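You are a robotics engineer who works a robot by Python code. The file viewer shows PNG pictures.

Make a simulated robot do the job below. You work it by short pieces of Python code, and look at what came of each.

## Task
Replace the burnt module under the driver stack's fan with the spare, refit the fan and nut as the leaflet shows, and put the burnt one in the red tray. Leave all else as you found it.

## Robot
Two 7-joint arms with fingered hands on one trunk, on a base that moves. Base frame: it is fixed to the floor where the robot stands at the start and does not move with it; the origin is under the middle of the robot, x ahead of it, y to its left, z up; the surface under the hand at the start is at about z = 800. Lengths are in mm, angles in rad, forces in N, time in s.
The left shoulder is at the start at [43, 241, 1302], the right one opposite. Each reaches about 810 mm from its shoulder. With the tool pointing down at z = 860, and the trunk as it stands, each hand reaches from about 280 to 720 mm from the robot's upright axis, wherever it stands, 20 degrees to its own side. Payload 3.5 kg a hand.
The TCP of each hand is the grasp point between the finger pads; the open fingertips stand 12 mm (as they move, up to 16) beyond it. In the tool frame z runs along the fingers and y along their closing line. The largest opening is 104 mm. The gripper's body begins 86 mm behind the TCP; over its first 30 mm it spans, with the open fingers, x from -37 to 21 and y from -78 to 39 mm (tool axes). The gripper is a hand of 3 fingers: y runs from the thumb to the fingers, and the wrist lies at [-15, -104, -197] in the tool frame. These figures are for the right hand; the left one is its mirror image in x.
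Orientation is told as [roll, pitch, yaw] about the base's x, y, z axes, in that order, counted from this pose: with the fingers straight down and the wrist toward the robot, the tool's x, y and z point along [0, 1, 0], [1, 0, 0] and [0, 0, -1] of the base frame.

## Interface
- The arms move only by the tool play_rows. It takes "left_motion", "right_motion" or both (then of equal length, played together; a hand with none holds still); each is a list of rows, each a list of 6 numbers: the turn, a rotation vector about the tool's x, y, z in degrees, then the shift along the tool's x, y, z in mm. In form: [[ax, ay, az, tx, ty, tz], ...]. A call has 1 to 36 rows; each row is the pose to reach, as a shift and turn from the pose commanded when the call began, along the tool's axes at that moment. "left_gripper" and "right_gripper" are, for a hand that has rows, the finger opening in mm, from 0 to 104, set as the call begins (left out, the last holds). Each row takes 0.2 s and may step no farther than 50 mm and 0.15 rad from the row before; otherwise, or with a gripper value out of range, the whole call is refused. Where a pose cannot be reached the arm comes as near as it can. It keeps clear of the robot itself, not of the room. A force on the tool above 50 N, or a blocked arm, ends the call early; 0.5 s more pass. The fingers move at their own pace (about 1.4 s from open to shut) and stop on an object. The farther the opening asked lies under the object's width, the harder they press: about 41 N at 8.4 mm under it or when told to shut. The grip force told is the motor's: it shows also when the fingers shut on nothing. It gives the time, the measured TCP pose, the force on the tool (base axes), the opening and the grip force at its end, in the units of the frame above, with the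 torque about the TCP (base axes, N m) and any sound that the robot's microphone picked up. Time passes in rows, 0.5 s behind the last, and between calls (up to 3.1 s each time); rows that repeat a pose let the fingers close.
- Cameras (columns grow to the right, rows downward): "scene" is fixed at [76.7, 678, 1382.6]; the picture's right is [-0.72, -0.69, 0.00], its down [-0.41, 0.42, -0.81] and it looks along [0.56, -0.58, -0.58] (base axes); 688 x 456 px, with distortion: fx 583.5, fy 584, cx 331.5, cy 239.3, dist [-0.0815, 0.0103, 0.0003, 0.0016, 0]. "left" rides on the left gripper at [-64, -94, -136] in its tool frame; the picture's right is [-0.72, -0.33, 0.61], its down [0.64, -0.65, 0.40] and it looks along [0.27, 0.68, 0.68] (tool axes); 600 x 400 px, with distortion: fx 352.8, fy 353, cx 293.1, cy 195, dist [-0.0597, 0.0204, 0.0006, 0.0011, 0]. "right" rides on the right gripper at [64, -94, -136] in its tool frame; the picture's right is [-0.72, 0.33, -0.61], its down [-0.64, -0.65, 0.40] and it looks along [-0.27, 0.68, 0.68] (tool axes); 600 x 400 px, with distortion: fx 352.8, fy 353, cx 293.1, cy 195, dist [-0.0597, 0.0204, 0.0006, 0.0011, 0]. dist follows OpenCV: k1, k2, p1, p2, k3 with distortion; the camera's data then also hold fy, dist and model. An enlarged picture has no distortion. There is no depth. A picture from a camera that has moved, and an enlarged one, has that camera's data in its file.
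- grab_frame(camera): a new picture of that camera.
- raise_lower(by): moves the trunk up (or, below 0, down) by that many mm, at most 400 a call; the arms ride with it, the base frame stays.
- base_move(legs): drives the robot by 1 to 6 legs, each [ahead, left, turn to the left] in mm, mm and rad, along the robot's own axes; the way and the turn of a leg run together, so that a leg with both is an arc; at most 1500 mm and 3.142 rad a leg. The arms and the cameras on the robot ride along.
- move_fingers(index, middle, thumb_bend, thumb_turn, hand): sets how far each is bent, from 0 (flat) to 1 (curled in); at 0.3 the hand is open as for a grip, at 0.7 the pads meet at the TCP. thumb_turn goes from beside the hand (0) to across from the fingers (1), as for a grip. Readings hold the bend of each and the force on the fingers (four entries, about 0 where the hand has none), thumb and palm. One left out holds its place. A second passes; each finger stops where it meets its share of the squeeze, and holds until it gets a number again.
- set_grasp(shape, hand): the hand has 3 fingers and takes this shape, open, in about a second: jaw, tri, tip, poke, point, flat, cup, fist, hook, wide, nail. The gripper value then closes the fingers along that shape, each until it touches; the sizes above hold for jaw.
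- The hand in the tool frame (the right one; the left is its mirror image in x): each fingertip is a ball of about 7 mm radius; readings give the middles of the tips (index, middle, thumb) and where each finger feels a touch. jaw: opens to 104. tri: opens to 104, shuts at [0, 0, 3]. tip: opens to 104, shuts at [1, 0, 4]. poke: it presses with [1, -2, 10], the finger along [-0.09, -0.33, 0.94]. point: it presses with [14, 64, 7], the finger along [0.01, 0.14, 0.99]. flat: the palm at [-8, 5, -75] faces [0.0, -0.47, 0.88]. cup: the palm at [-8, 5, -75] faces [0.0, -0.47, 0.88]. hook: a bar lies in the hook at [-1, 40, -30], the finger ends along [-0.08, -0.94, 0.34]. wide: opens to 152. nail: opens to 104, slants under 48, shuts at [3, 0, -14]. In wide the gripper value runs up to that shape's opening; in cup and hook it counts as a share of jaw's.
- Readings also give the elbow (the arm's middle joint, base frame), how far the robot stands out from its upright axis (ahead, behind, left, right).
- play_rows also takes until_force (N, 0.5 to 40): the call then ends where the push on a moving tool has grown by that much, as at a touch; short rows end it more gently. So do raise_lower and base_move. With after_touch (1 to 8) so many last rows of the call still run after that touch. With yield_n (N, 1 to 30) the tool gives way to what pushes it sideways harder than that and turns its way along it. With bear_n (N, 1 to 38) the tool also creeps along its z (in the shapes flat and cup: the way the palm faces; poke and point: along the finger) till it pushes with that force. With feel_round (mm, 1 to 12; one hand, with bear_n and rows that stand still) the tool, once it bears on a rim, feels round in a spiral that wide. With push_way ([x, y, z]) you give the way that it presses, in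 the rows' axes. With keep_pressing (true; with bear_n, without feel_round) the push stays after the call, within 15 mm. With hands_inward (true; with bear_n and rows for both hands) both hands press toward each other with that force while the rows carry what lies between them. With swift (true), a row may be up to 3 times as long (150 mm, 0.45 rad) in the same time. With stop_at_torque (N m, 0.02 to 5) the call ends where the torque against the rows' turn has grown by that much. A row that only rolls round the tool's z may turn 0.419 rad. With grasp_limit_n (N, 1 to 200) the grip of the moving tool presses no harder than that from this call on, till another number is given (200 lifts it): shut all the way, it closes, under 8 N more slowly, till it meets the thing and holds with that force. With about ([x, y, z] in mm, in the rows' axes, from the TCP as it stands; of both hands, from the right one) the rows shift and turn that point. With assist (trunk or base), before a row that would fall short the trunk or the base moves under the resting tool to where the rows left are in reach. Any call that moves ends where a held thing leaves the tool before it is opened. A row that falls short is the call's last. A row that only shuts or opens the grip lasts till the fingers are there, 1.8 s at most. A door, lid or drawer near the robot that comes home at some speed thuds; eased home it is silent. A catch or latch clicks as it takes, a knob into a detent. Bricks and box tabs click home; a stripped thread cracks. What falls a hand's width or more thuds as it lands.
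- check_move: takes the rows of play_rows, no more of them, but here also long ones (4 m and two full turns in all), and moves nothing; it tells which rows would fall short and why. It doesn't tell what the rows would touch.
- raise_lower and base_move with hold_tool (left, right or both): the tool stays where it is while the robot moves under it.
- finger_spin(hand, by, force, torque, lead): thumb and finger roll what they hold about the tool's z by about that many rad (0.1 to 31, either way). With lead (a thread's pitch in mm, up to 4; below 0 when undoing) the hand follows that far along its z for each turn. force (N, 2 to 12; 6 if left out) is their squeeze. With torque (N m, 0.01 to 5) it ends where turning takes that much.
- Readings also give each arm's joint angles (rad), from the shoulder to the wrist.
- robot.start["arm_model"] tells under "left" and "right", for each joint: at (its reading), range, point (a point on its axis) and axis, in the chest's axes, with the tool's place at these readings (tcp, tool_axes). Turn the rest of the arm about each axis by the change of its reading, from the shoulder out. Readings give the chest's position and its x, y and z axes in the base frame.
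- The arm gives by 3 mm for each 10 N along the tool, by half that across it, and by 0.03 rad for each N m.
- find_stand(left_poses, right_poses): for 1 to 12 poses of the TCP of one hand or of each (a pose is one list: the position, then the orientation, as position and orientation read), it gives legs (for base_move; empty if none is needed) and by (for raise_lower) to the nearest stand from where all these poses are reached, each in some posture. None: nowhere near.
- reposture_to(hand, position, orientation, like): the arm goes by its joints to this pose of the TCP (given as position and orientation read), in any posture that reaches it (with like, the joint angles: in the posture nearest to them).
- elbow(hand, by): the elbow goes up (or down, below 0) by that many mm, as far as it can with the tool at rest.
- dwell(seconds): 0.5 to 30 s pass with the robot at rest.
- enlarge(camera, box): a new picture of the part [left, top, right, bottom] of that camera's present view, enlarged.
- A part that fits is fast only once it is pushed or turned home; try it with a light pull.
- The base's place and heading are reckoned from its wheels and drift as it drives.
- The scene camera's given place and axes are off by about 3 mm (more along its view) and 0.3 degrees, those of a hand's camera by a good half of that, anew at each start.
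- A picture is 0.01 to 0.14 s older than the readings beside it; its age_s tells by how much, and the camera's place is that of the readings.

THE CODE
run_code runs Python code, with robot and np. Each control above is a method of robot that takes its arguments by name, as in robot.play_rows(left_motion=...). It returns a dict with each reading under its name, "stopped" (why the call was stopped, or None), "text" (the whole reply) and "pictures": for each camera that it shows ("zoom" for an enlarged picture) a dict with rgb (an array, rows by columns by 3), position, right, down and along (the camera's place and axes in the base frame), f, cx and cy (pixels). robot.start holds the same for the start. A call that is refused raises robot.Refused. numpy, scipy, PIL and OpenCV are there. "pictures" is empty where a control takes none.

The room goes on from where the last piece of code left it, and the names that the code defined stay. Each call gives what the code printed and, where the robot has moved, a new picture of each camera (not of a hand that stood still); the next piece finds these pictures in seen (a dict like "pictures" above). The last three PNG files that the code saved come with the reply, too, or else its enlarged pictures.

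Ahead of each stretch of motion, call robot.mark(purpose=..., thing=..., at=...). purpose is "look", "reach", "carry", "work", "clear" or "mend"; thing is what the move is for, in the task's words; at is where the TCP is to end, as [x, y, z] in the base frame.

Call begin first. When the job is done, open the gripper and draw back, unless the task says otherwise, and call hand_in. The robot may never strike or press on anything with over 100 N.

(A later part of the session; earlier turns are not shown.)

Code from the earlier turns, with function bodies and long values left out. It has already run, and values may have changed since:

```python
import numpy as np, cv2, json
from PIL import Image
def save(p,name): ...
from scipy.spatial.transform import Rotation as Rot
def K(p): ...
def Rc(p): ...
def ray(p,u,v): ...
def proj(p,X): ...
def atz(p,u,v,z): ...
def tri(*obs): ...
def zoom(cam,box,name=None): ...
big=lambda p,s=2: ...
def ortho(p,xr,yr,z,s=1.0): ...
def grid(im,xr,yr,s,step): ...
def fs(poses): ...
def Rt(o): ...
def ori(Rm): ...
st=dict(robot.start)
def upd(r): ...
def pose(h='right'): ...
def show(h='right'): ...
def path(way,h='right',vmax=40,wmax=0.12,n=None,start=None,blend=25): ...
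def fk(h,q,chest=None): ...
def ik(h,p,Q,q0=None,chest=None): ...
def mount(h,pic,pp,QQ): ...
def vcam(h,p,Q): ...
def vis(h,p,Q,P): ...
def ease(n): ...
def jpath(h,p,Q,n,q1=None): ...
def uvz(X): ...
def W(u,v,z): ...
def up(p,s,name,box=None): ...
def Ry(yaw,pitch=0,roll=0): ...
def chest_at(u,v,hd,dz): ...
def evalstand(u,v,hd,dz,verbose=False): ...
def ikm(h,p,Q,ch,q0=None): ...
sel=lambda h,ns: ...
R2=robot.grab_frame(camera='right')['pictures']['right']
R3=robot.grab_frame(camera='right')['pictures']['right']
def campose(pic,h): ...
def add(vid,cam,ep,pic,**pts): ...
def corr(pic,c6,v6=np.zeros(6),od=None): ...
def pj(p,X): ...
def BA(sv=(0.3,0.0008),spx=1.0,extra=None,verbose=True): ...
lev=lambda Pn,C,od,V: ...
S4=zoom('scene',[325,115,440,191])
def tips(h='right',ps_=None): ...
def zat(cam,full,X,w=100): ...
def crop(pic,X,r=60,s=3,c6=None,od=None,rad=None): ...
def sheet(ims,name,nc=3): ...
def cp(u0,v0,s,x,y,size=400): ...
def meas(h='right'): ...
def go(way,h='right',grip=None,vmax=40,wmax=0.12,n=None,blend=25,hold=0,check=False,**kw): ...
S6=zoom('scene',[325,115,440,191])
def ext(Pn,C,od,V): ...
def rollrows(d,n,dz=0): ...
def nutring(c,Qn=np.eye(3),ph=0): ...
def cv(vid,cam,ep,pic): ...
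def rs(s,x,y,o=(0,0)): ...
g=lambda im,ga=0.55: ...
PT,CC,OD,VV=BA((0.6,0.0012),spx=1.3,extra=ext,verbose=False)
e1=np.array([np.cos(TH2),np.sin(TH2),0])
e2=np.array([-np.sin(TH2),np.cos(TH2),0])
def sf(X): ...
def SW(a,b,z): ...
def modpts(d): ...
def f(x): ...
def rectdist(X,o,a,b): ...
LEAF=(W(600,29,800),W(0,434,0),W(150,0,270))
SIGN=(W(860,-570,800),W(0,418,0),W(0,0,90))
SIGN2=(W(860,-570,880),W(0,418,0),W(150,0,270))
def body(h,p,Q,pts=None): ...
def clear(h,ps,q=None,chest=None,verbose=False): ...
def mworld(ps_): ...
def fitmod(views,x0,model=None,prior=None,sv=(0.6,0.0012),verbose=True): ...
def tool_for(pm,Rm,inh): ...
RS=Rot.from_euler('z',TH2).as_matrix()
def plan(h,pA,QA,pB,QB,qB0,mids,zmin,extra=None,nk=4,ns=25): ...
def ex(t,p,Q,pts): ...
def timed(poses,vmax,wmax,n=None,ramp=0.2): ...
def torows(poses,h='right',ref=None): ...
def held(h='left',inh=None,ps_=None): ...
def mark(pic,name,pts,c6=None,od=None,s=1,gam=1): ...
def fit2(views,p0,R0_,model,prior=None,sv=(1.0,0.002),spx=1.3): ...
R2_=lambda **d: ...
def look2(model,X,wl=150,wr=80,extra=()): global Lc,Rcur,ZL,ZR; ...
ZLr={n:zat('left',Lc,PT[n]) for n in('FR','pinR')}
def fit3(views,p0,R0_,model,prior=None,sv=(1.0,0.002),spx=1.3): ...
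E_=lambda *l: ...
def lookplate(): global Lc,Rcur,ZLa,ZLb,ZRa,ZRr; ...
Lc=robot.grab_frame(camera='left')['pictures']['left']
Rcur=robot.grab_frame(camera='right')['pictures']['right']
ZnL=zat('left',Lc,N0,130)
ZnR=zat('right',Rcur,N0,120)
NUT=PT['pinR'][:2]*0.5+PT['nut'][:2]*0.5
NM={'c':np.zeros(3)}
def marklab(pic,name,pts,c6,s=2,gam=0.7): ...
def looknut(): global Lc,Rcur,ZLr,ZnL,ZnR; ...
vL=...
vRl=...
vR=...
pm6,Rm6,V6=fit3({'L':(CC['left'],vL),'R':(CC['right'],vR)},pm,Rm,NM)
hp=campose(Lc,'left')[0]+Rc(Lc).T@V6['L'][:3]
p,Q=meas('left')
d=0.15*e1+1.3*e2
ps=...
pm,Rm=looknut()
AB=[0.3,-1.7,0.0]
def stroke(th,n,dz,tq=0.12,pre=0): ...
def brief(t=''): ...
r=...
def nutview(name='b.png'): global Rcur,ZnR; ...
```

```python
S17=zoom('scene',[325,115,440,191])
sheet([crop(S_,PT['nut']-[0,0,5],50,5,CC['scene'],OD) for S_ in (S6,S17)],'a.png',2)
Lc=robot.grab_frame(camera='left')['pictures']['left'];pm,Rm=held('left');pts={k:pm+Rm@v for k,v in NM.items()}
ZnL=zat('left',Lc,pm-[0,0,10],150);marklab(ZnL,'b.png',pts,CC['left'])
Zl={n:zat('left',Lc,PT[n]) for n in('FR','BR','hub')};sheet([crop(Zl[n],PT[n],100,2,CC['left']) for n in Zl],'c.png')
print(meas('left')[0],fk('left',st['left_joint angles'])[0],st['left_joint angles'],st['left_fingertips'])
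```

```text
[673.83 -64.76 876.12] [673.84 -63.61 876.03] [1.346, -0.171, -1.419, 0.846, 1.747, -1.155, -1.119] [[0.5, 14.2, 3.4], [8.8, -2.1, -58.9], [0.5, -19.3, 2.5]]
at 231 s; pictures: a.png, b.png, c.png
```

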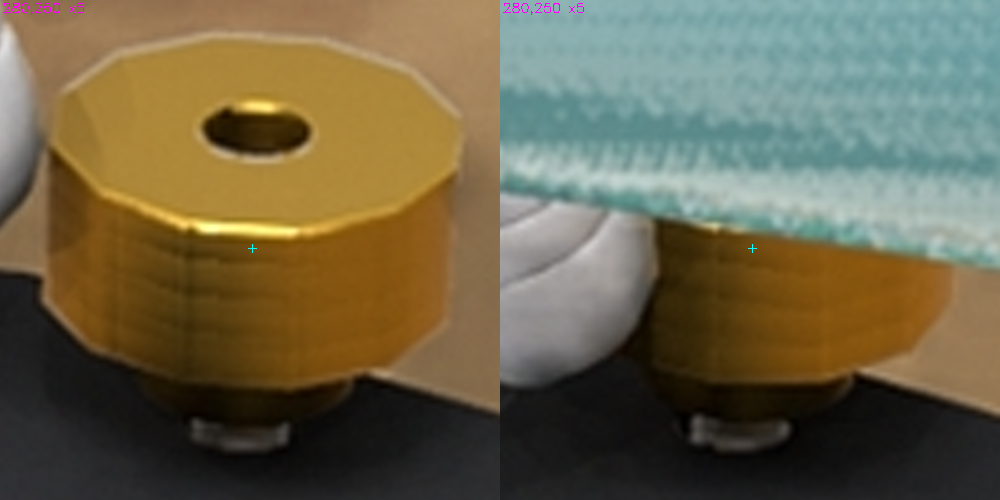

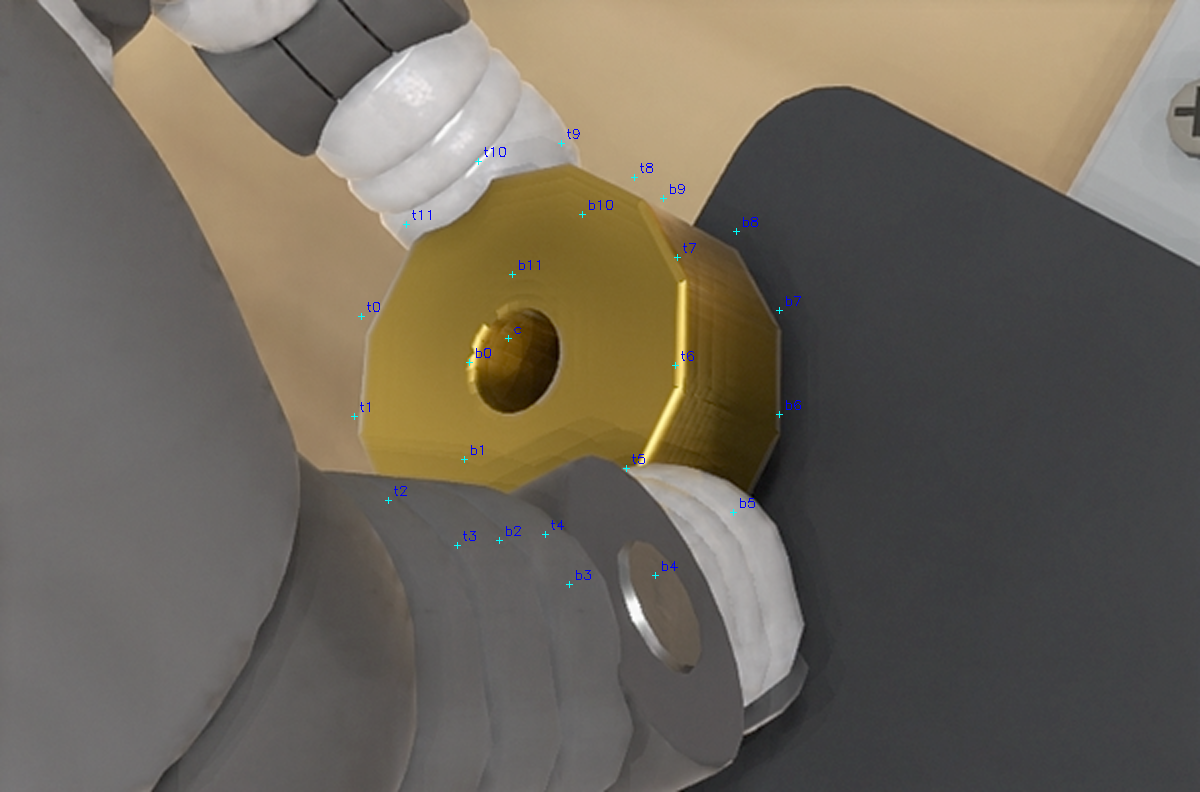

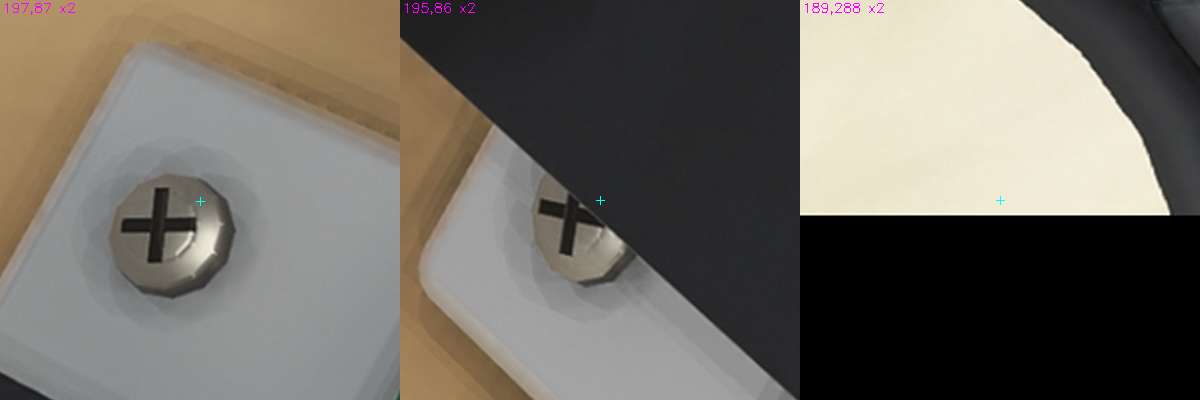

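```python
turned=2.05
def back(th,n=9,dz=0):
    rows=[[0]*6]+[[0,0,float(-np.degrees(th*s)),0,0,float(dz*s)] for s in ease(n)]
    return upd(robot.play_rows(left_motion=rows,about=AB,left_gripper=38))
def pinch(f=10): return upd(robot.play_rows(left_motion=[[0]*6],left_gripper=0,grasp_limit_n=f))
def heard(r): 
    i=r['text'].find('heard');return r['text'][i:i+60] if i>=0 else ''
for k in range(3):
    r=back(2.05);brief('back '+heard(r))
    if r['stopped']:break
    r=pinch();brief('pinch '+heard(r))
    if r['stopped'] or not 17<st['left_grip_width']<25:break
    r=stroke(2.05,9,0.33);brief('turn '+heard(r))
    if r['stopped']:break
    turned+=2.05
S18=zoom('scene',[325,115,440,191]);print(turned)
sheet([crop(S_,PT['nut']-[0,0,8],50,4,CC['scene'],OD) for S_ in (S17,S18,S4)],'a.png',3)
```

```text
back  t 234.1 None pos [675.7, -61.5, 874.9] ori [0.0, -0.003, 0.223] F [-0.4, -0.3, 0.7] M [0.02, -0.01, 0.0] w 38.6 0.0
pinch  t 235.4 None pos [675.2, -61.9, 874.8] ori [0.002, -0.003, 0.221] F [0.7, 1.3, 0.5] M [0.04, -0.02, 0.01] w 21.1 9.8
turn  t 237.6 None pos [673.9, -63.4, 875.0] ori [0.0, -0.002, -1.826] F [1.8, -0.5, 0.7] M [-0.03, 0.01, 0.04] w 19.2 10.4
back  t 241.0 None pos [675.0, -62.9, 874.2] ori [-0.001, -0.004, 0.222] F [-0.1, -0.8, -0.4] M [0.01, -0.02, 0.0] w 36.6 0.1
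pinch  t 242.5 None pos [675.2, -62.8, 874.0] ori [0.002, -0.007, 0.219] F [0.6, -0.8, 0.5] M [0.01, -0.01, -0.04] w 17.4 10.4
turn  t 244.8 None pos [673.7, -64.7, 875.0] ori [0.002, -0.008, -1.831] F [1.6, -1.0, -0.7] M [-0.01, 0.01, -0.01] w 18.1 10.8
back  t 248.1 None pos [675.2, -61.8, 874.4] ori [0.001, -0.004, 0.223] F [0.0, 0.4, 0.8] M [-0.01, 0.02, 0.02] w 38.8 0.0
pinch  t 249.8 None pos [674.9, -61.6, 874.1] ori [0.002, -0.003, 0.219] F [-0.2, 0.1, 0.4] M [0.01, 0.01, 0.0] w 21.6 4.6
turn  t 252.1 None pos [673.2, -64.2, 873.0] ori [0.0, -0.001, -1.832] F [0.2, 0.2, 1.7] M [-0.01, -0.02, 0.0] w 20.1 9.8
8.2
at 252 s; pictures: scene, a.png
```

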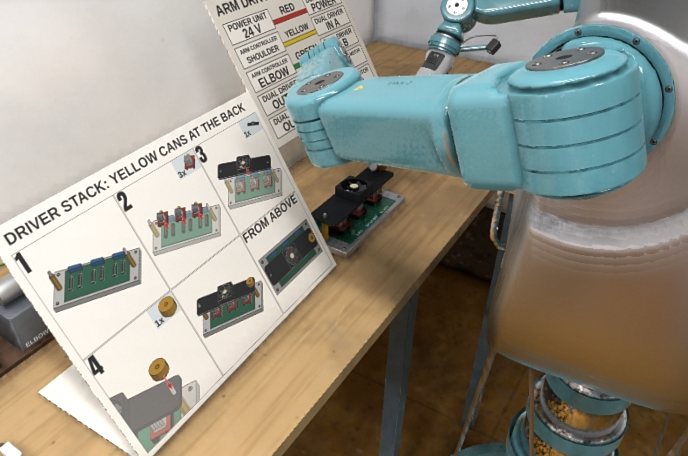

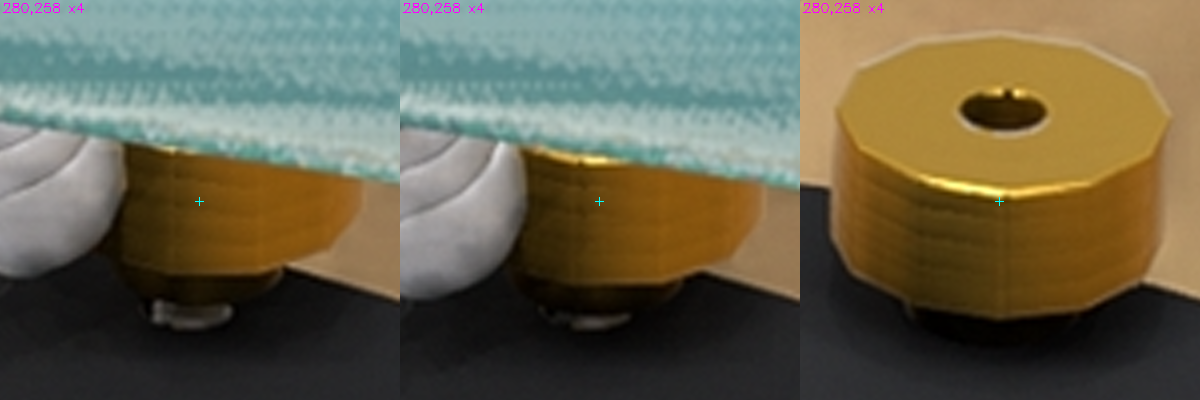

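```python
for k in range(7):
    r=back(2.05)
    if r['stopped'] or heard(r): brief('back '+heard(r));break
    r=pinch()
    if r['stopped'] or not 16<st['left_grip_width']<26: brief('pinch');break
    r=stroke(2.05,9,0.33);brief('turn '+heard(r))
    if r['stopped']:break
    turned+=2.05
S19=zoom('scene',[325,115,440,191]);print(turned)
sheet([crop(S_,PT['nut']-[0,0,8],50,4,CC['scene'],OD) for S_ in (S18,S19,S4)],'a.png',3)
```

```text
turn  t 259.1 None pos [672.4, -64.5, 873.6] ori [-0.001, -0.005, -1.831] F [1.7, 0.2, 1.2] M [0.0, 0.0, 0.03] w 21.3 10.3
turn  t 266.3 None pos [673.6, -64.4, 874.7] ori [-0.001, -0.004, -1.825] F [0.0, -1.1, -0.2] M [-0.01, 0.01, 0.05] w 18.8 4.3
turn  t 273.5 None pos [674.0, -64.9, 873.7] ori [0.0, -0.005, -1.828] F [3.5, -2.4, 0.3] M [-0.03, -0.02, 0.0] w 19.4 10.0
turn  t 280.7 None pos [673.2, -64.1, 873.6] ori [0.0, 0.0, -1.831] F [1.0, -0.1, -0.2] M [0.04, -0.01, 0.02] w 21.9 9.5
turn  t 287.9 None pos [672.8, -64.0, 871.8] ori [0.0, -0.005, -1.825] F [1.8, 1.7, 0.0] M [0.01, 0.02, 0.05] w 21.6 9.8
turn  t 295.2 None pos [674.4, -63.5, 873.5] ori [-0.001, -0.008, -1.83] F [0.4, -0.3, -0.1] M [0.0, -0.01, 0.01] w 21.4 10.1
turn  t 302.2 None pos [673.9, -64.6, 871.6] ori [-0.001, -0.004, -1.826] F [0.9, 2.5, -0.5] M [0.02, 0.03, 0.06] w 21.2 10.3
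22.550000000000004
at 302 s; pictures: scene, a.png
```

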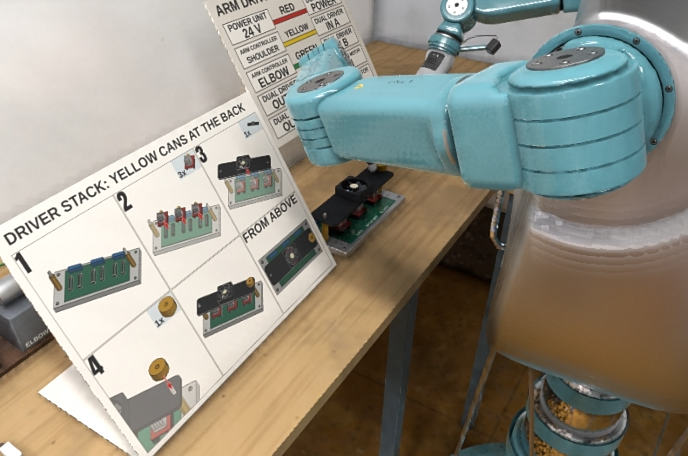

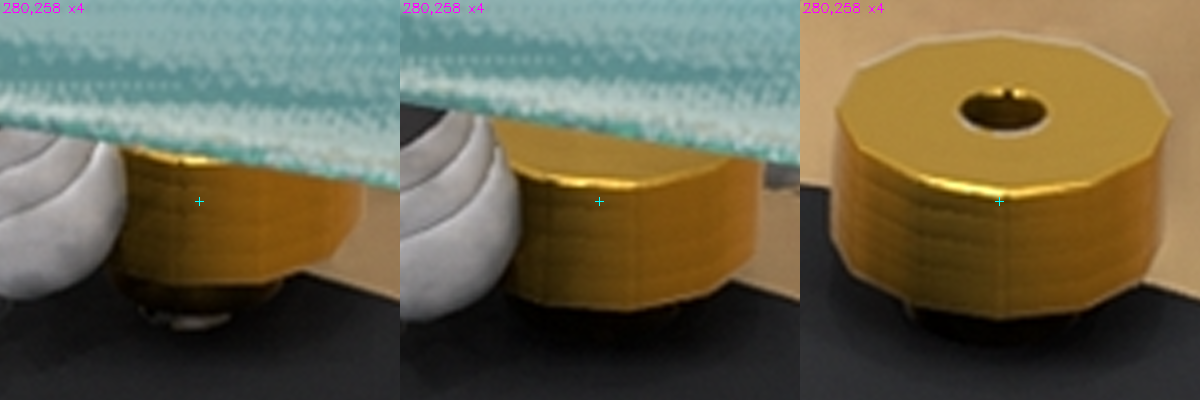

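```python
for k in range(3):
    r=back(2.05)
    if r['stopped'] or heard(r): brief('back '+heard(r));break
    r=pinch(18);brief('pinch')
    if r['stopped'] or not 14<st['left_grip_width']<26: break
    r=stroke(2.05,14 if k==0 else 20,0.3,tq=0.2);brief('turn '+heard(r))
    if r['stopped']:break
    turned+=2.05
S20=zoom('scene',[325,115,440,191]);print(turned)
sheet([crop(S_,PT['nut']-[0,0,8],50,4,CC['scene'],OD) for S_ in (S19,S20,S4)],'a.png',3);nutview()
```

```text
pinch t 307.0 None pos [675.1, -63.1, 871.5] ori [-0.002, 0.002, 0.213] F [-0.4, -0.2, -0.4] M [-0.04, -0.01, -0.03] w 24.0 18.4
turn  t 310.2 None pos [672.2, -65.0, 872.6] ori [0.0, 0.001, -1.831] F [0.5, 0.0, -0.3] M [-0.04, 0.02, 0.03] w 21.8 17.9
pinch t 315.2 None pos [674.5, -62.0, 871.9] ori [0.001, -0.002, 0.217] F [-0.3, 1.7, 0.1] M [0.03, -0.02, -0.01] w 23.1 8.0
turn  t 319.5 None pos [672.9, -64.9, 870.8] ori [-0.002, -0.005, -1.83] F [0.3, 0.4, 1.0] M [-0.01, 0.02, 0.01] w 19.8 18.6
pinch t 324.8 None pos [675.3, -61.4, 870.8] ori [0.001, -0.003, 0.22] F [0.6, 0.3, -1.1] M [-0.01, -0.02, 0.01] w 21.8 13.5
turn  t 329.9 None pos [669.6, -64.1, 870.6] ori [-0.007, -0.003, -1.827] F [-7.3, 1.4, 0.3] M [-0.02, -0.01, 0.11] w 19.2 17.9
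28.700000000000006
at 330 s; pictures: scene, left, a.png, b.png
```

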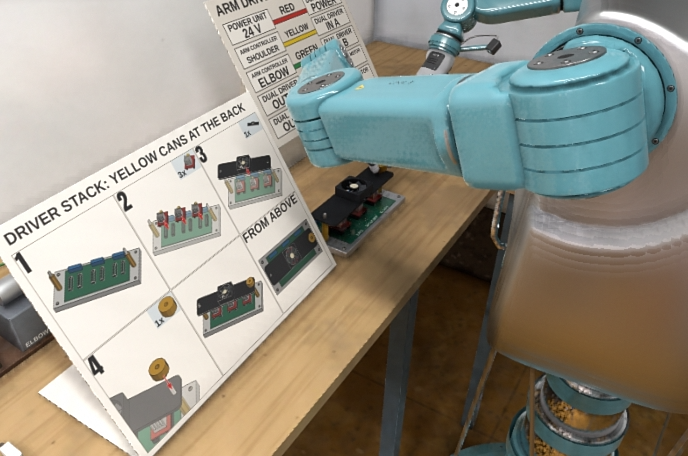

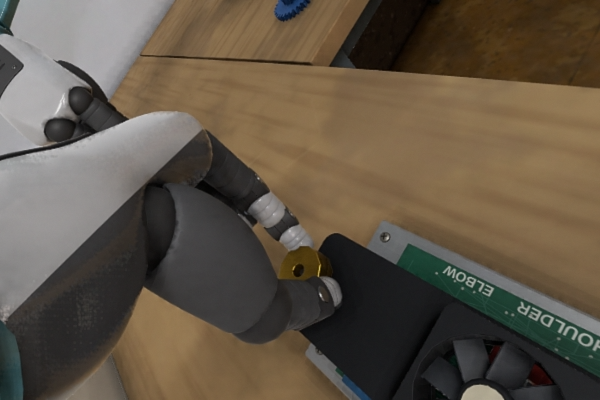

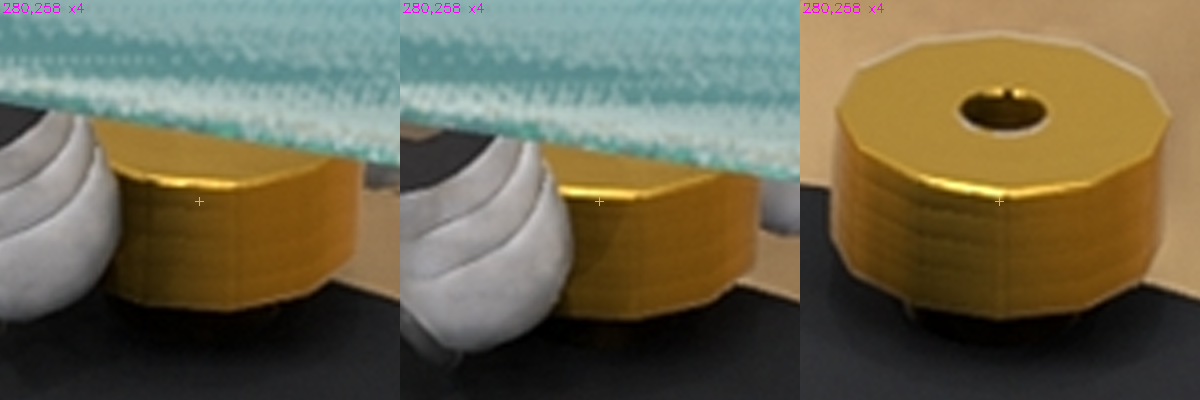

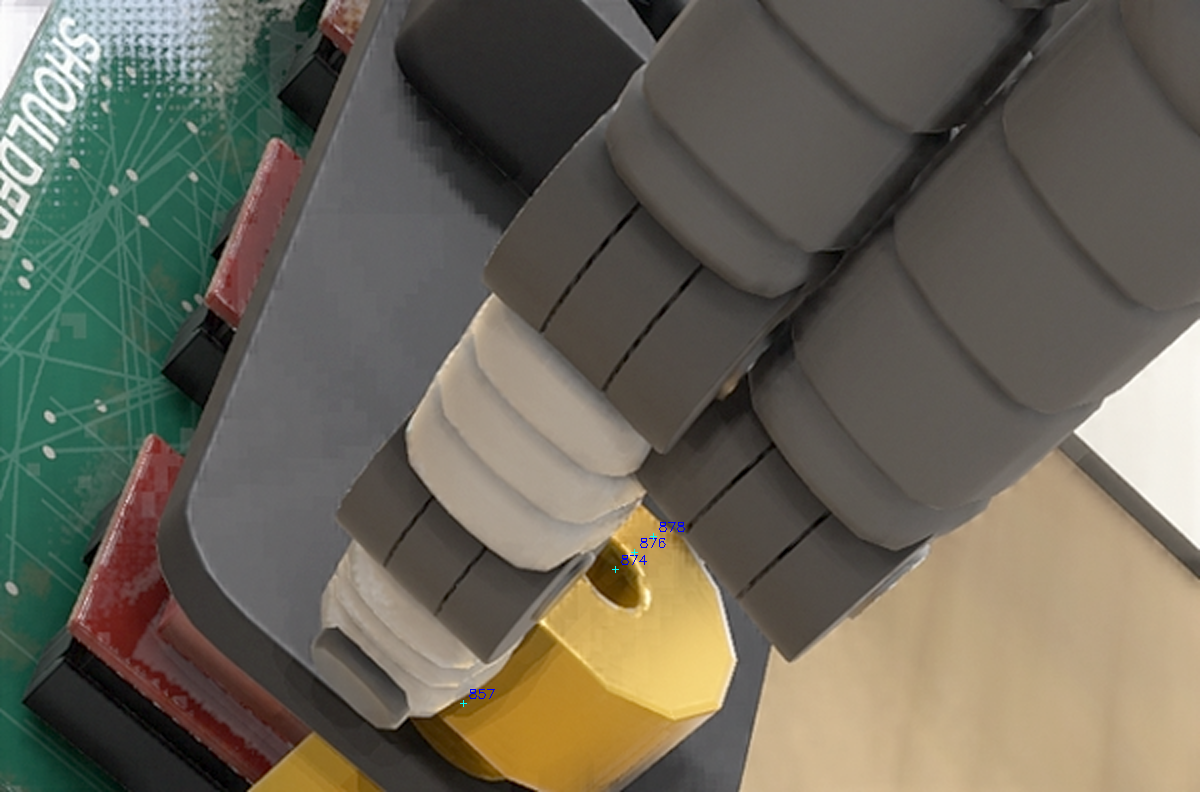

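```python
p,Q=meas('left');LP=W(550,-70,925)
ps=[(p,Q)]*3+path([(p+[0,0,50],None),(LP,Ry(-1.05))],'left',vmax=28,wmax=0.11,start=(p,Q),blend=22)
print([sf(a).round().tolist() for a,b in ps]);rows=torows(ps,'left',(p,Q));c=robot.check_move(left_motion=rows);print(c['text']);clear('left',ps)
if 'every row' in c['text']:
    robot.mark(purpose='clear',thing='nut',at=list(LP))
    r=upd(robot.play_rows(left_motion=rows,left_gripper=50)); show('left');print(heard(r))
Rcur=robot.grab_frame(camera='right')['pictures']['right'];Rend=zoom('right',[235,0,415,170],'b.png');nutview('c.png')
S21=zoom('scene',[325,115,440,191])
sheet([crop(S_,PT['nut']-[0,0,8],50,5,CC['scene'],OD) for S_ in (S21,S4)],'a.png',2)
```

```text
[[-4.0, -93.0, 870.0], [-4.0, -93.0, 870.0], [-4.0, -93.0, 870.0], [-4.0, -93.0, 874.0], [-4.0, -93.0, 886.0], [-4.0, -93.0, 906.0], [-12.0, -83.0, 921.0], [-23.0, -69.0, 921.0], [-33.0, -55.0, 922.0], [-44.0, -42.0, 922.0], [-54.0, -28.0, 923.0], [-65.0, -14.0, 923.0], [-76.0, -0.0, 924.0], [-86.0, 13.0, 924.0], [-93.0, 22.0, 925.0], [-98.0, 28.0, 925.0], [-99.0, 30.0, 925.0]]
every row is in reach
left fingertips at the last pose, as now bent (base frame): [[565.0, 29.0, 922.0], [560.0, 46.0, 985.0], [543.0, 52.0, 923.0]]
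[(64, ('fore', 'leaf'), 2), (85, ('wrist', 'leaf'), 7), (107, ('cam', 'leaf'), 0), (112, ('j7', 'leaf'), 8), (118, ('tips', 'leaf'), 16)]
t 335.6 stopped None
  left position [556.7, 39.3, 925.3]
  left orientation [0.007, 0.001, -0.858]
  left force [0.2, -0.7, 0.4]
  left moment [-0.03, 0.0, 0.0]
  left grip_width 51.5
  left grasp_force 0.0
  left finger forces [0.0, 0.0, 0.0, 0.1, 0.1, 0.0]
  left fingertips [[-0.4, 31.7, 3.9], [9.2, -4.4, -46.5], [-0.1, -34.4, 1.6]]
  left joint angles [1.44, 0.44, -1.618, 2.215, 0.801, -1.145, 0.876]
  left elbow [488.0, 408.4, 1126.4]
at 336 s; pictures: scene, left, b.png, c.png, a.png
```

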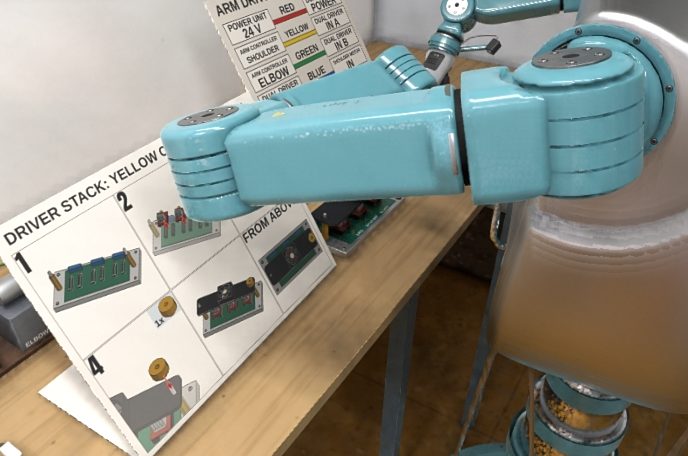

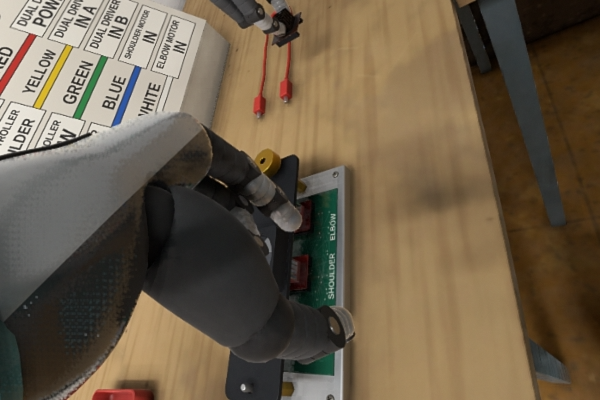

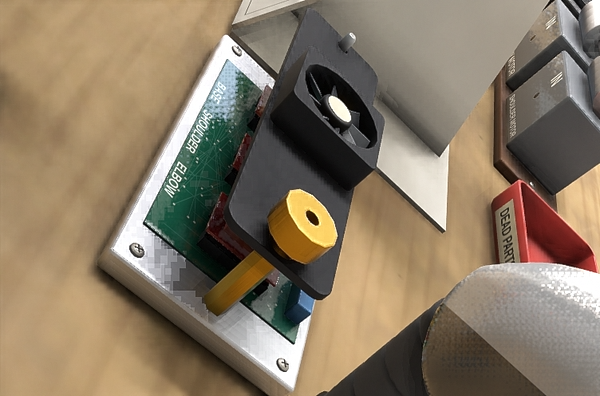

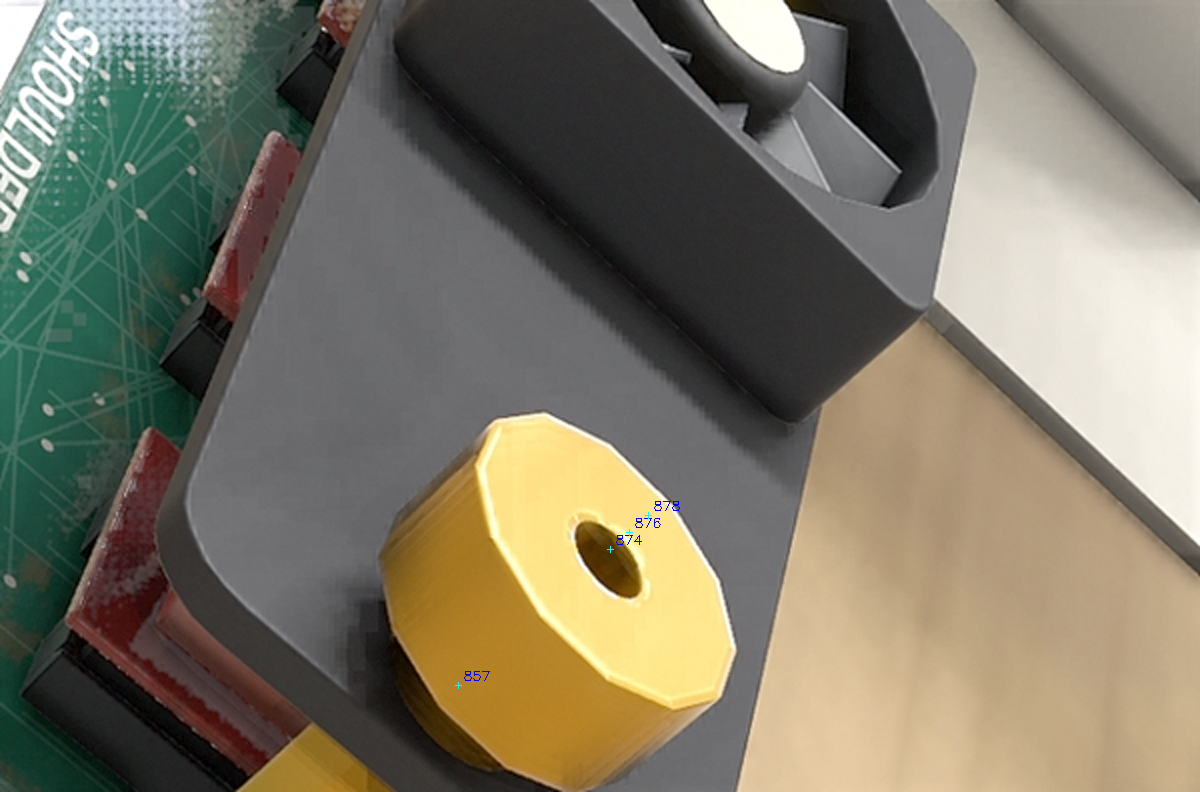

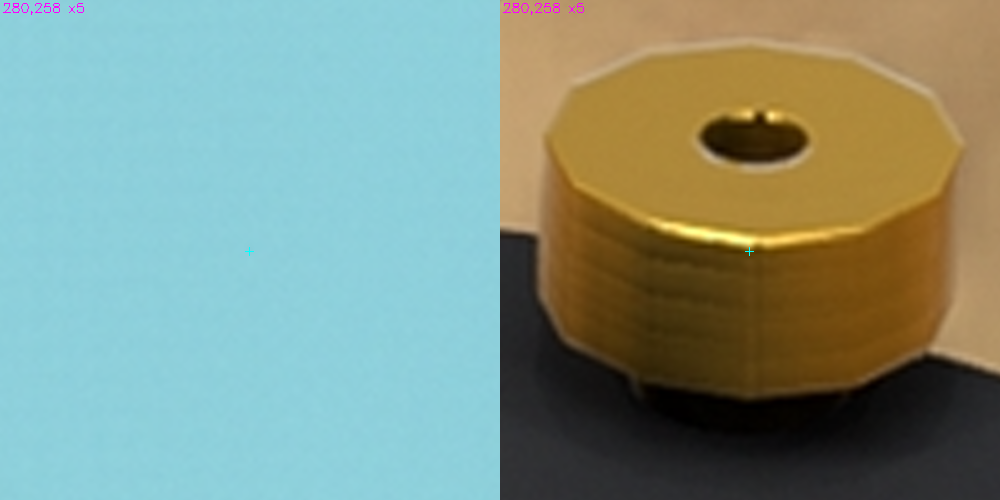

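```python
cT=cv('R3','right',1,R3);cT2=cv('R2','right',1,R2)
for nm,a,b in(('rim front-left',(298,45),(259,90)),('rim back-left',(349,68),(306,106)),('rim front-right',(318,122),(270,166))):
    X,e=tri((cT,*a),(cT2,*b));print(nm,uvz(X),e, uvz(atz(cT,*a,828)),uvz(atz(cT2,*b,828)))
xr=(780,1000);yr=(130,350)
Image.fromarray(np.hstack([grid(ortho(c_,xr,yr,827,2.5),xr,yr,2.5,50) for c_ in(cT2,cT)])).save('a.png')
B0=np.r_[st['robot x, y, heading'][:2],0];TURN=0.33
ch0=(np.array(st['chest position']),np.array(st['chest axes']).T)
def chturn(a): Rz=Rot.from_euler('z',a).as_matrix();return (B0+Rz@(ch0[0]-B0),Rz@ch0[1])
for h in('left','right'):
    for a in np.linspace(0,TURN,4):
        p,Q,pts=fk(h,st[h+'_joint angles'],chturn(a));B=body(h,p,Q,pts)
        print(h,round(a,2),uvz(p).round(),min((round(rectdist(X,*ob)-r),n) for n,X,r in B for ob in(LEAF,SIGN,SIGN2)))
chT=chturn(TURN);pT,QT,_=fk('right',st['right_joint angles'],chT)
for yaw,pit in((0.85,-0.25),(0.8,-0.15),(0.95,-0.25),(0.7,0)):
    Qd=Ry(yaw,pit);Pd=W(890,55,828)
    q,e,m=ikm('right',Pd,Qd,chT);pts=fk('right',q,chT)[2];print(yaw,pit,round(e,1),round(m,2),round(np.linalg.norm(pts[5]-pts[1])),q)
    ps=path([(W(800,-120,895),Ry((yaw+1.3)/2,pit)),(Pd+[0,0,60],Qd),(Pd,Qd)],start=(pT,QT));clear('right',ps,chest=chT)
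```

```text
rim front-left [848.4  140.4  821.16] [0.31 0.31] [841.46 129.11 828.  ] [843.99 132.23 828.  ]
rim back-left [932.8  139.6  832.09] [0.9 0.9] [939.24 146.16 828.  ] [936.08 145.16 828.  ]
rim front-right [846.53  -5.   840.24] [1.7 1.7] [858.03  10.04 828.  ] [856.71   3.39 828.  ]
left 0.0 [553. -71. 926.] (118, 'tips')
left 0.11 [556. -32. 926.] (91, 'tips')
left 0.22 [555.   7. 926.] (77, 'tips')
left 0.33 [549.  46. 926.] (80, 'tips')
right 0.0 [ 641. -373.  887.] (193, 'tips')
right 0.11 [ 676. -322.  887.] (158, 'tips')
right 0.22 [ 706. -268.  887.] (128, 'tips')
right 0.33 [ 730. -211.  887.] (104, 'tips')
0.85 -0.25 0.0 0.58 544 [ 0.93  0.18 -0.54  0.93  0.81 -0.75 -0.4 ]
[(33, ('cam', 'leaf'), 12), (44, ('tips', 'sign'), 7), (62, ('wrist', 'leaf'), 13), (65, ('thumb', 'sign'), 8), (68, ('palm', 'sign'), 8)]
0.8 -0.15 0.0 0.55 550 [ 0.99  0.15 -0.58  0.88  0.71 -0.83 -0.27]
[(21, ('cam', 'leaf'), 12), (44, ('tips', 'sign'), 7), (48, ('wrist', 'leaf'), 13), (63, ('fore', 'leaf'), 13), (67, ('j7', 'leaf'), 12)]
0.95 -0.25 0.0 0.54 553 [ 0.96  0.17 -0.51  0.84  0.95 -0.78 -0.62]
[(43, ('cam', 'leaf'), 12), (44, ('tips', 'sign'), 7), (60, ('thumb', 'sign'), 8), (67, ('wrist', 'sign'), 15), (68, ('palm', 'sign'), 7)]
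0.7 0 0.0 0.42 563 [ 1.15  0.14 -0.84  0.72  0.78 -0.87 -0.04]
[(12, ('cam', 'leaf'), 12), (34, ('wrist', 'leaf'), 13), (42, ('fore', 'leaf'), 13), (45, ('tips', 'sign'), 7), (60, ('j7', 'leaf'), 12)]
at 336 s; pictures: a.png
```

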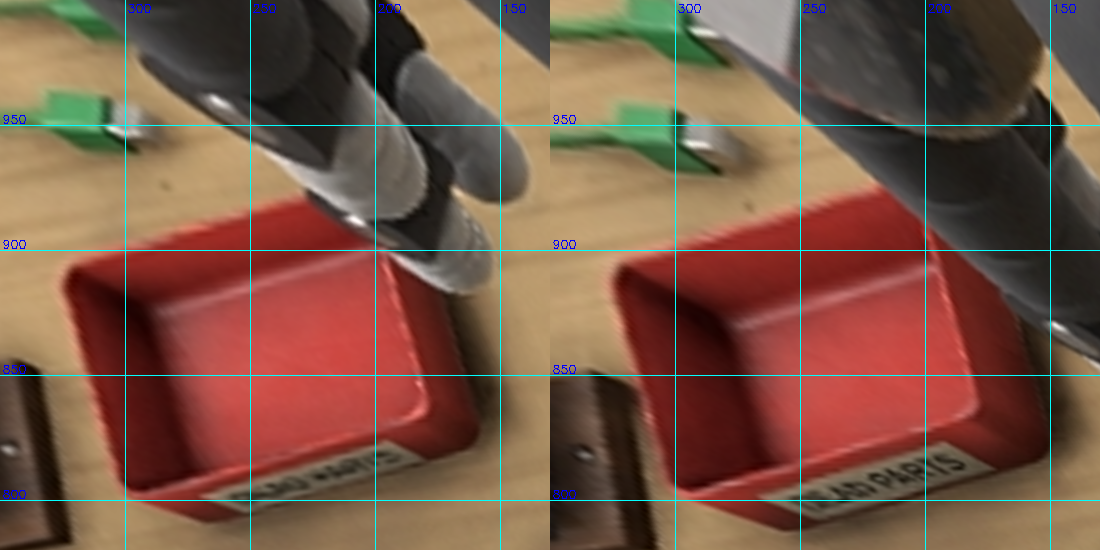

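```python
Pd=W(895,63,828);Qd=Ry(0.95,-0.22)
robot.mark(purpose='carry',thing='burnt module',at=list(Pd))
r=upd(robot.base_move(legs=[[0,0,0.35]])); show(); print(st['left_position'],st['robot x, y, heading'],heard(r))
Rcur=robot.grab_frame(camera='right')['pictures']['right']
marks={'FL':PT['FL'],'BR':PT['BR'],'nut':PT['nut'],'pinL':PT['pinL'],'t1':W(845,137,826),'t2':W(939,142,826),'t3':W(851,14,826),'t4':W(943,16,826),'leaf':W(598,31,807),'sign':W(860,-153,800)}
marklab(Rcur,'a.png',marks,CC['right'],s=2,gam=0.9)
ref=meas();psT=path([(W(795,-105,897),Ry(1.2,-0.15)),(Pd+[0,0,58],Qd),(Pd+[0,0,10],Qd)],start=ref,vmax=28,wmax=0.1,blend=35)
print([uvz(a).round().tolist() for a,b in psT]);clear('right',psT+[(Pd,Qd)]);print(robot.check_move(right_motion=torows(psT+[(Pd-[0,0,4],Qd)],'right',ref))['text'])
```

```text
t 337.2 stopped None
  right position [758.6, -54.3, 886.3]
  right orientation [0.004, -0.002, 1.962]
  right force [0.4, -0.1, -0.3]
  right moment [0.01, 0.02, 0.0]
  right grip_width 12.6
  right grasp_force 19.5
  right finger forces [19.2, 0.0, 0.0, 0.0, 19.2, 0.0]
  right fingertips [[2.2, 12.8, 3.3], [-9.3, -1.7, -59.1], [2.0, -14.2, 3.0]]
  right joint angles [1.379, 1.166, -1.527, 1.534, 2.105, -1.082, -1.337]
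  right elbow [618.9, -329.3, 1155.1]
[527.9, 159.1, 926.0] [197.4, 15.4, 0.49] 
[[734.0, -199.0, 886.0], [737.0, -194.0, 887.0], [743.0, -186.0, 888.0], [750.0, -174.0, 889.0], [760.0, -158.0, 891.0], [771.0, -142.0, 893.0], [781.0, -126.0, 895.0], [794.0, -107.0, 896.0], [808.0, -83.0, 896.0], [822.0, -60.0, 894.0], [836.0, -36.0, 892.0], [850.0, -12.0, 891.0], [864.0, 11.0, 889.0], [878.0, 35.0, 888.0], [891.0, 56.0, 881.0], [895.0, 63.0, 864.0], [895.0, 63.0, 849.0], [895.0, 63.0, 841.0], [895.0, 63.0, 838.0]]
[(38, ('cam', 'leaf'), 14), (55, ('tips', 'sign'), 7), (69, ('thumb', 'sign'), 8), (69, ('wrist', 'leaf'), 15), (72, ('wrist', 'sign'), 19)]
every row is in reach
right fingertips at the last pose, as now bent (base frame): [[869.0, 250.0, 823.0], [867.0, 219.0, 881.0], [858.0, 226.0, 818.0]]
at 337 s; pictures: scene, right, left, a.png
```

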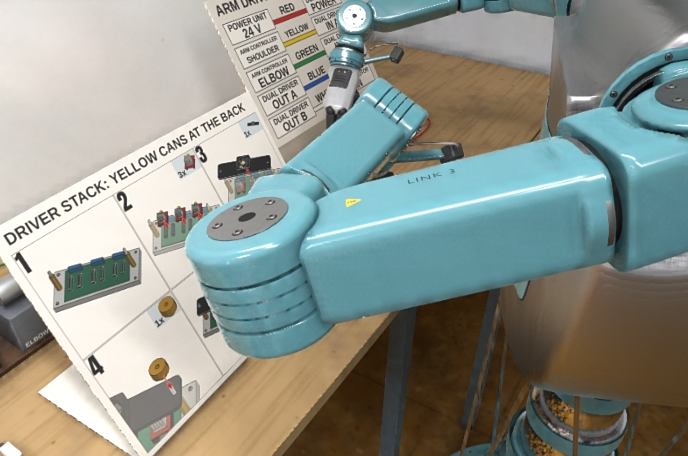

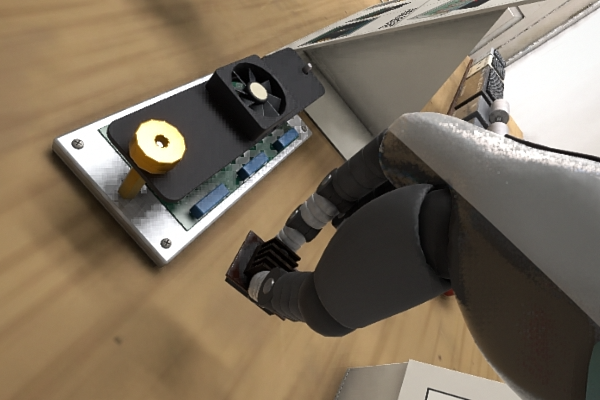

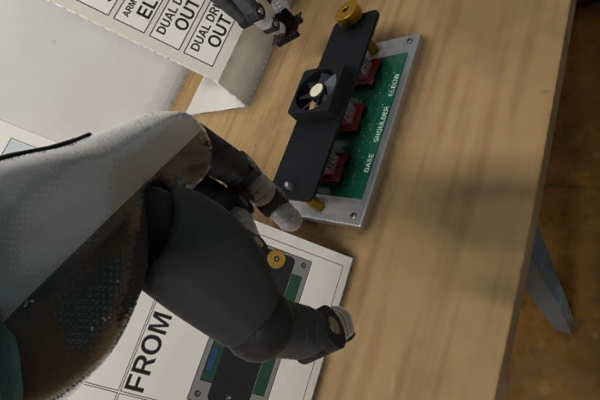

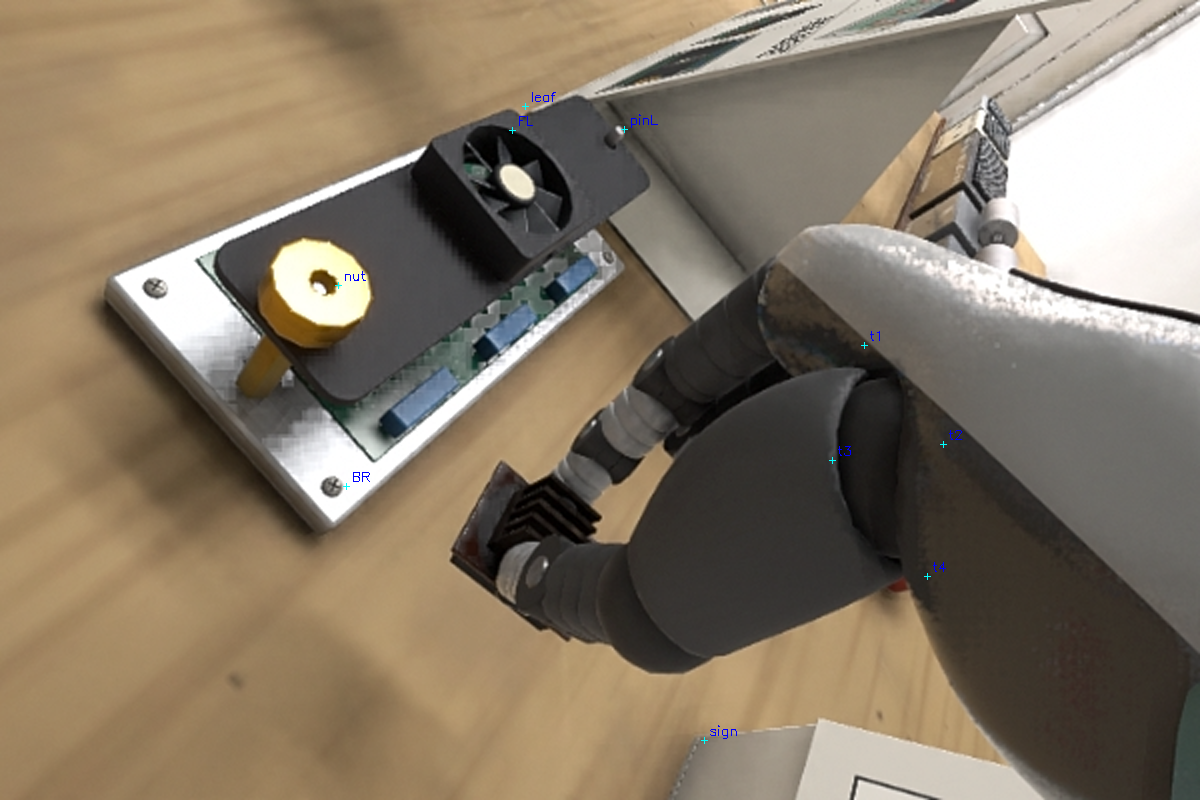

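```python
c=corr(Rcur,CC['right']);ds=[atz(c,*rs(2,*uv),PT[n][2])-PT[n] for n,uv in(('BR',(331,486)),('FR',(154,287)),('nut',(322,283)),('pinL',(618,131)))]
print(np.array(ds));dO=np.mean(ds,0);dO[2]=0
Pd2=Pd+dO
ref=meas();psT=path([(W(795,-105,897)+dO,Ry(1.2,-0.15)),(Pd2+[0,0,58],Qd),(Pd2+[0,0,12],Qd)],start=ref,vmax=28,wmax=0.1,blend=35)
r=upd(robot.play_rows(right_motion=torows(psT,'right',ref))); show();print(heard(r))
Rcur=robot.grab_frame(camera='right')['pictures']['right'];zoom('right',[150,150,420,380],'a.png')
```

```text
[[-2.33 -4.15  0.  ]
 [-1.74 -3.45  0.  ]
 [-1.61 -3.66  0.  ]
 [ 0.3  -5.55  0.  ]]
t 341.5 stopped None
  right position [863.8, 233.4, 840.4]
  right orientation [0.003, -0.222, 1.152]
  right force [0.9, 0.9, 0.5]
  right moment [-0.02, -0.01, -0.03]
  right grip_width 12.6
  right grasp_force 20.6
  right finger forces [19.1, 0.0, 0.0, 0.0, 19.2, 0.0]
  right fingertips [[2.2, 12.8, 3.3], [-9.3, -1.7, -59.1], [2.0, -14.2, 3.0]]
  right joint angles [1.354, 0.389, -1.587, 0.869, 1.712, -0.407, -0.374]
  right elbow [653.2, -110.7, 1099.7]
at 341 s; pictures: scene, right, a.png
```

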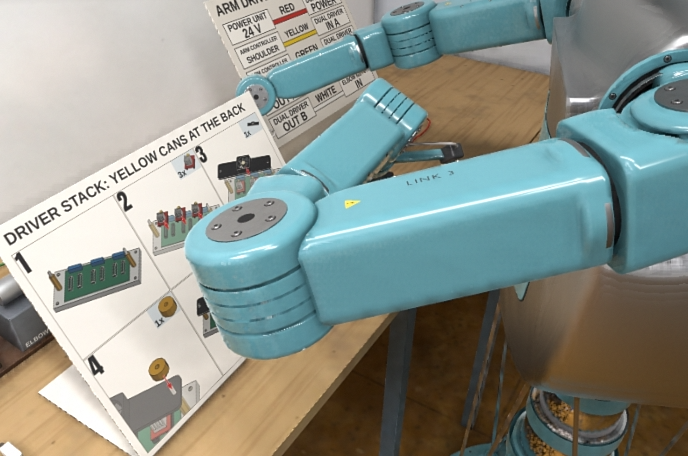

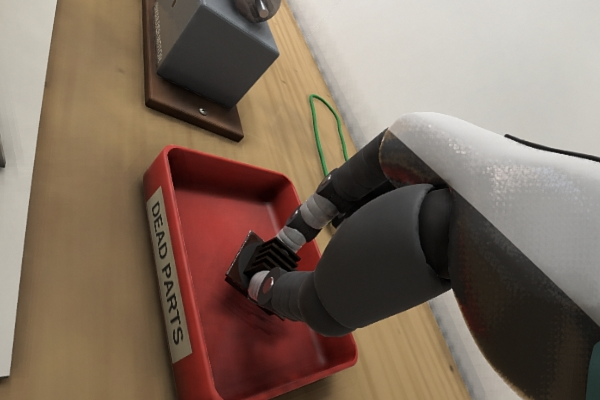

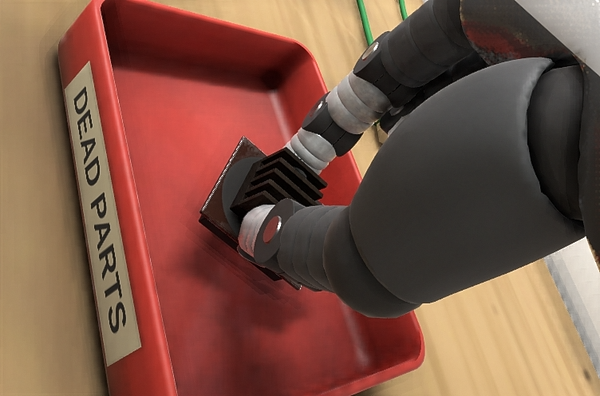

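```python
p,Q=meas()
ps=[(p-[0,0,z],Q) for z in (3,6,9,11,12.5,14,15.5,17,18.5)]
r=upd(robot.play_rows(right_motion=torows(ps,'right',(p,Q)),until_force=2)); show();print(heard(r))
```

```text
t 343.2 stopped stopped in row 6 (right hand): the force on the tool changed by as much as was asked; the commanded pose now lies on the row's line, as far along as the tool got
  right position [865.0, 233.4, 828.9]
  right orientation [0.001, -0.222, 1.152]
  right force [0.0, 0.1, 0.7]
  right moment [-0.02, -0.05, 0.02]
  right grip_width 12.6
  right grasp_force 19.9
  right finger forces [19.7, 0.0, 0.1, 0.1, 19.5, 0.1]
  right fingertips [[2.2, 12.8, 3.3], [-9.3, -1.7, -59.1], [3.1, -13.6, 3.1]]
  right joint angles [1.325, 0.368, -1.555, 0.826, 1.731, -0.407, -0.433]
  right elbow [648.7, -111.3, 1091.9]
at 343 s; pictures: scene, right
```

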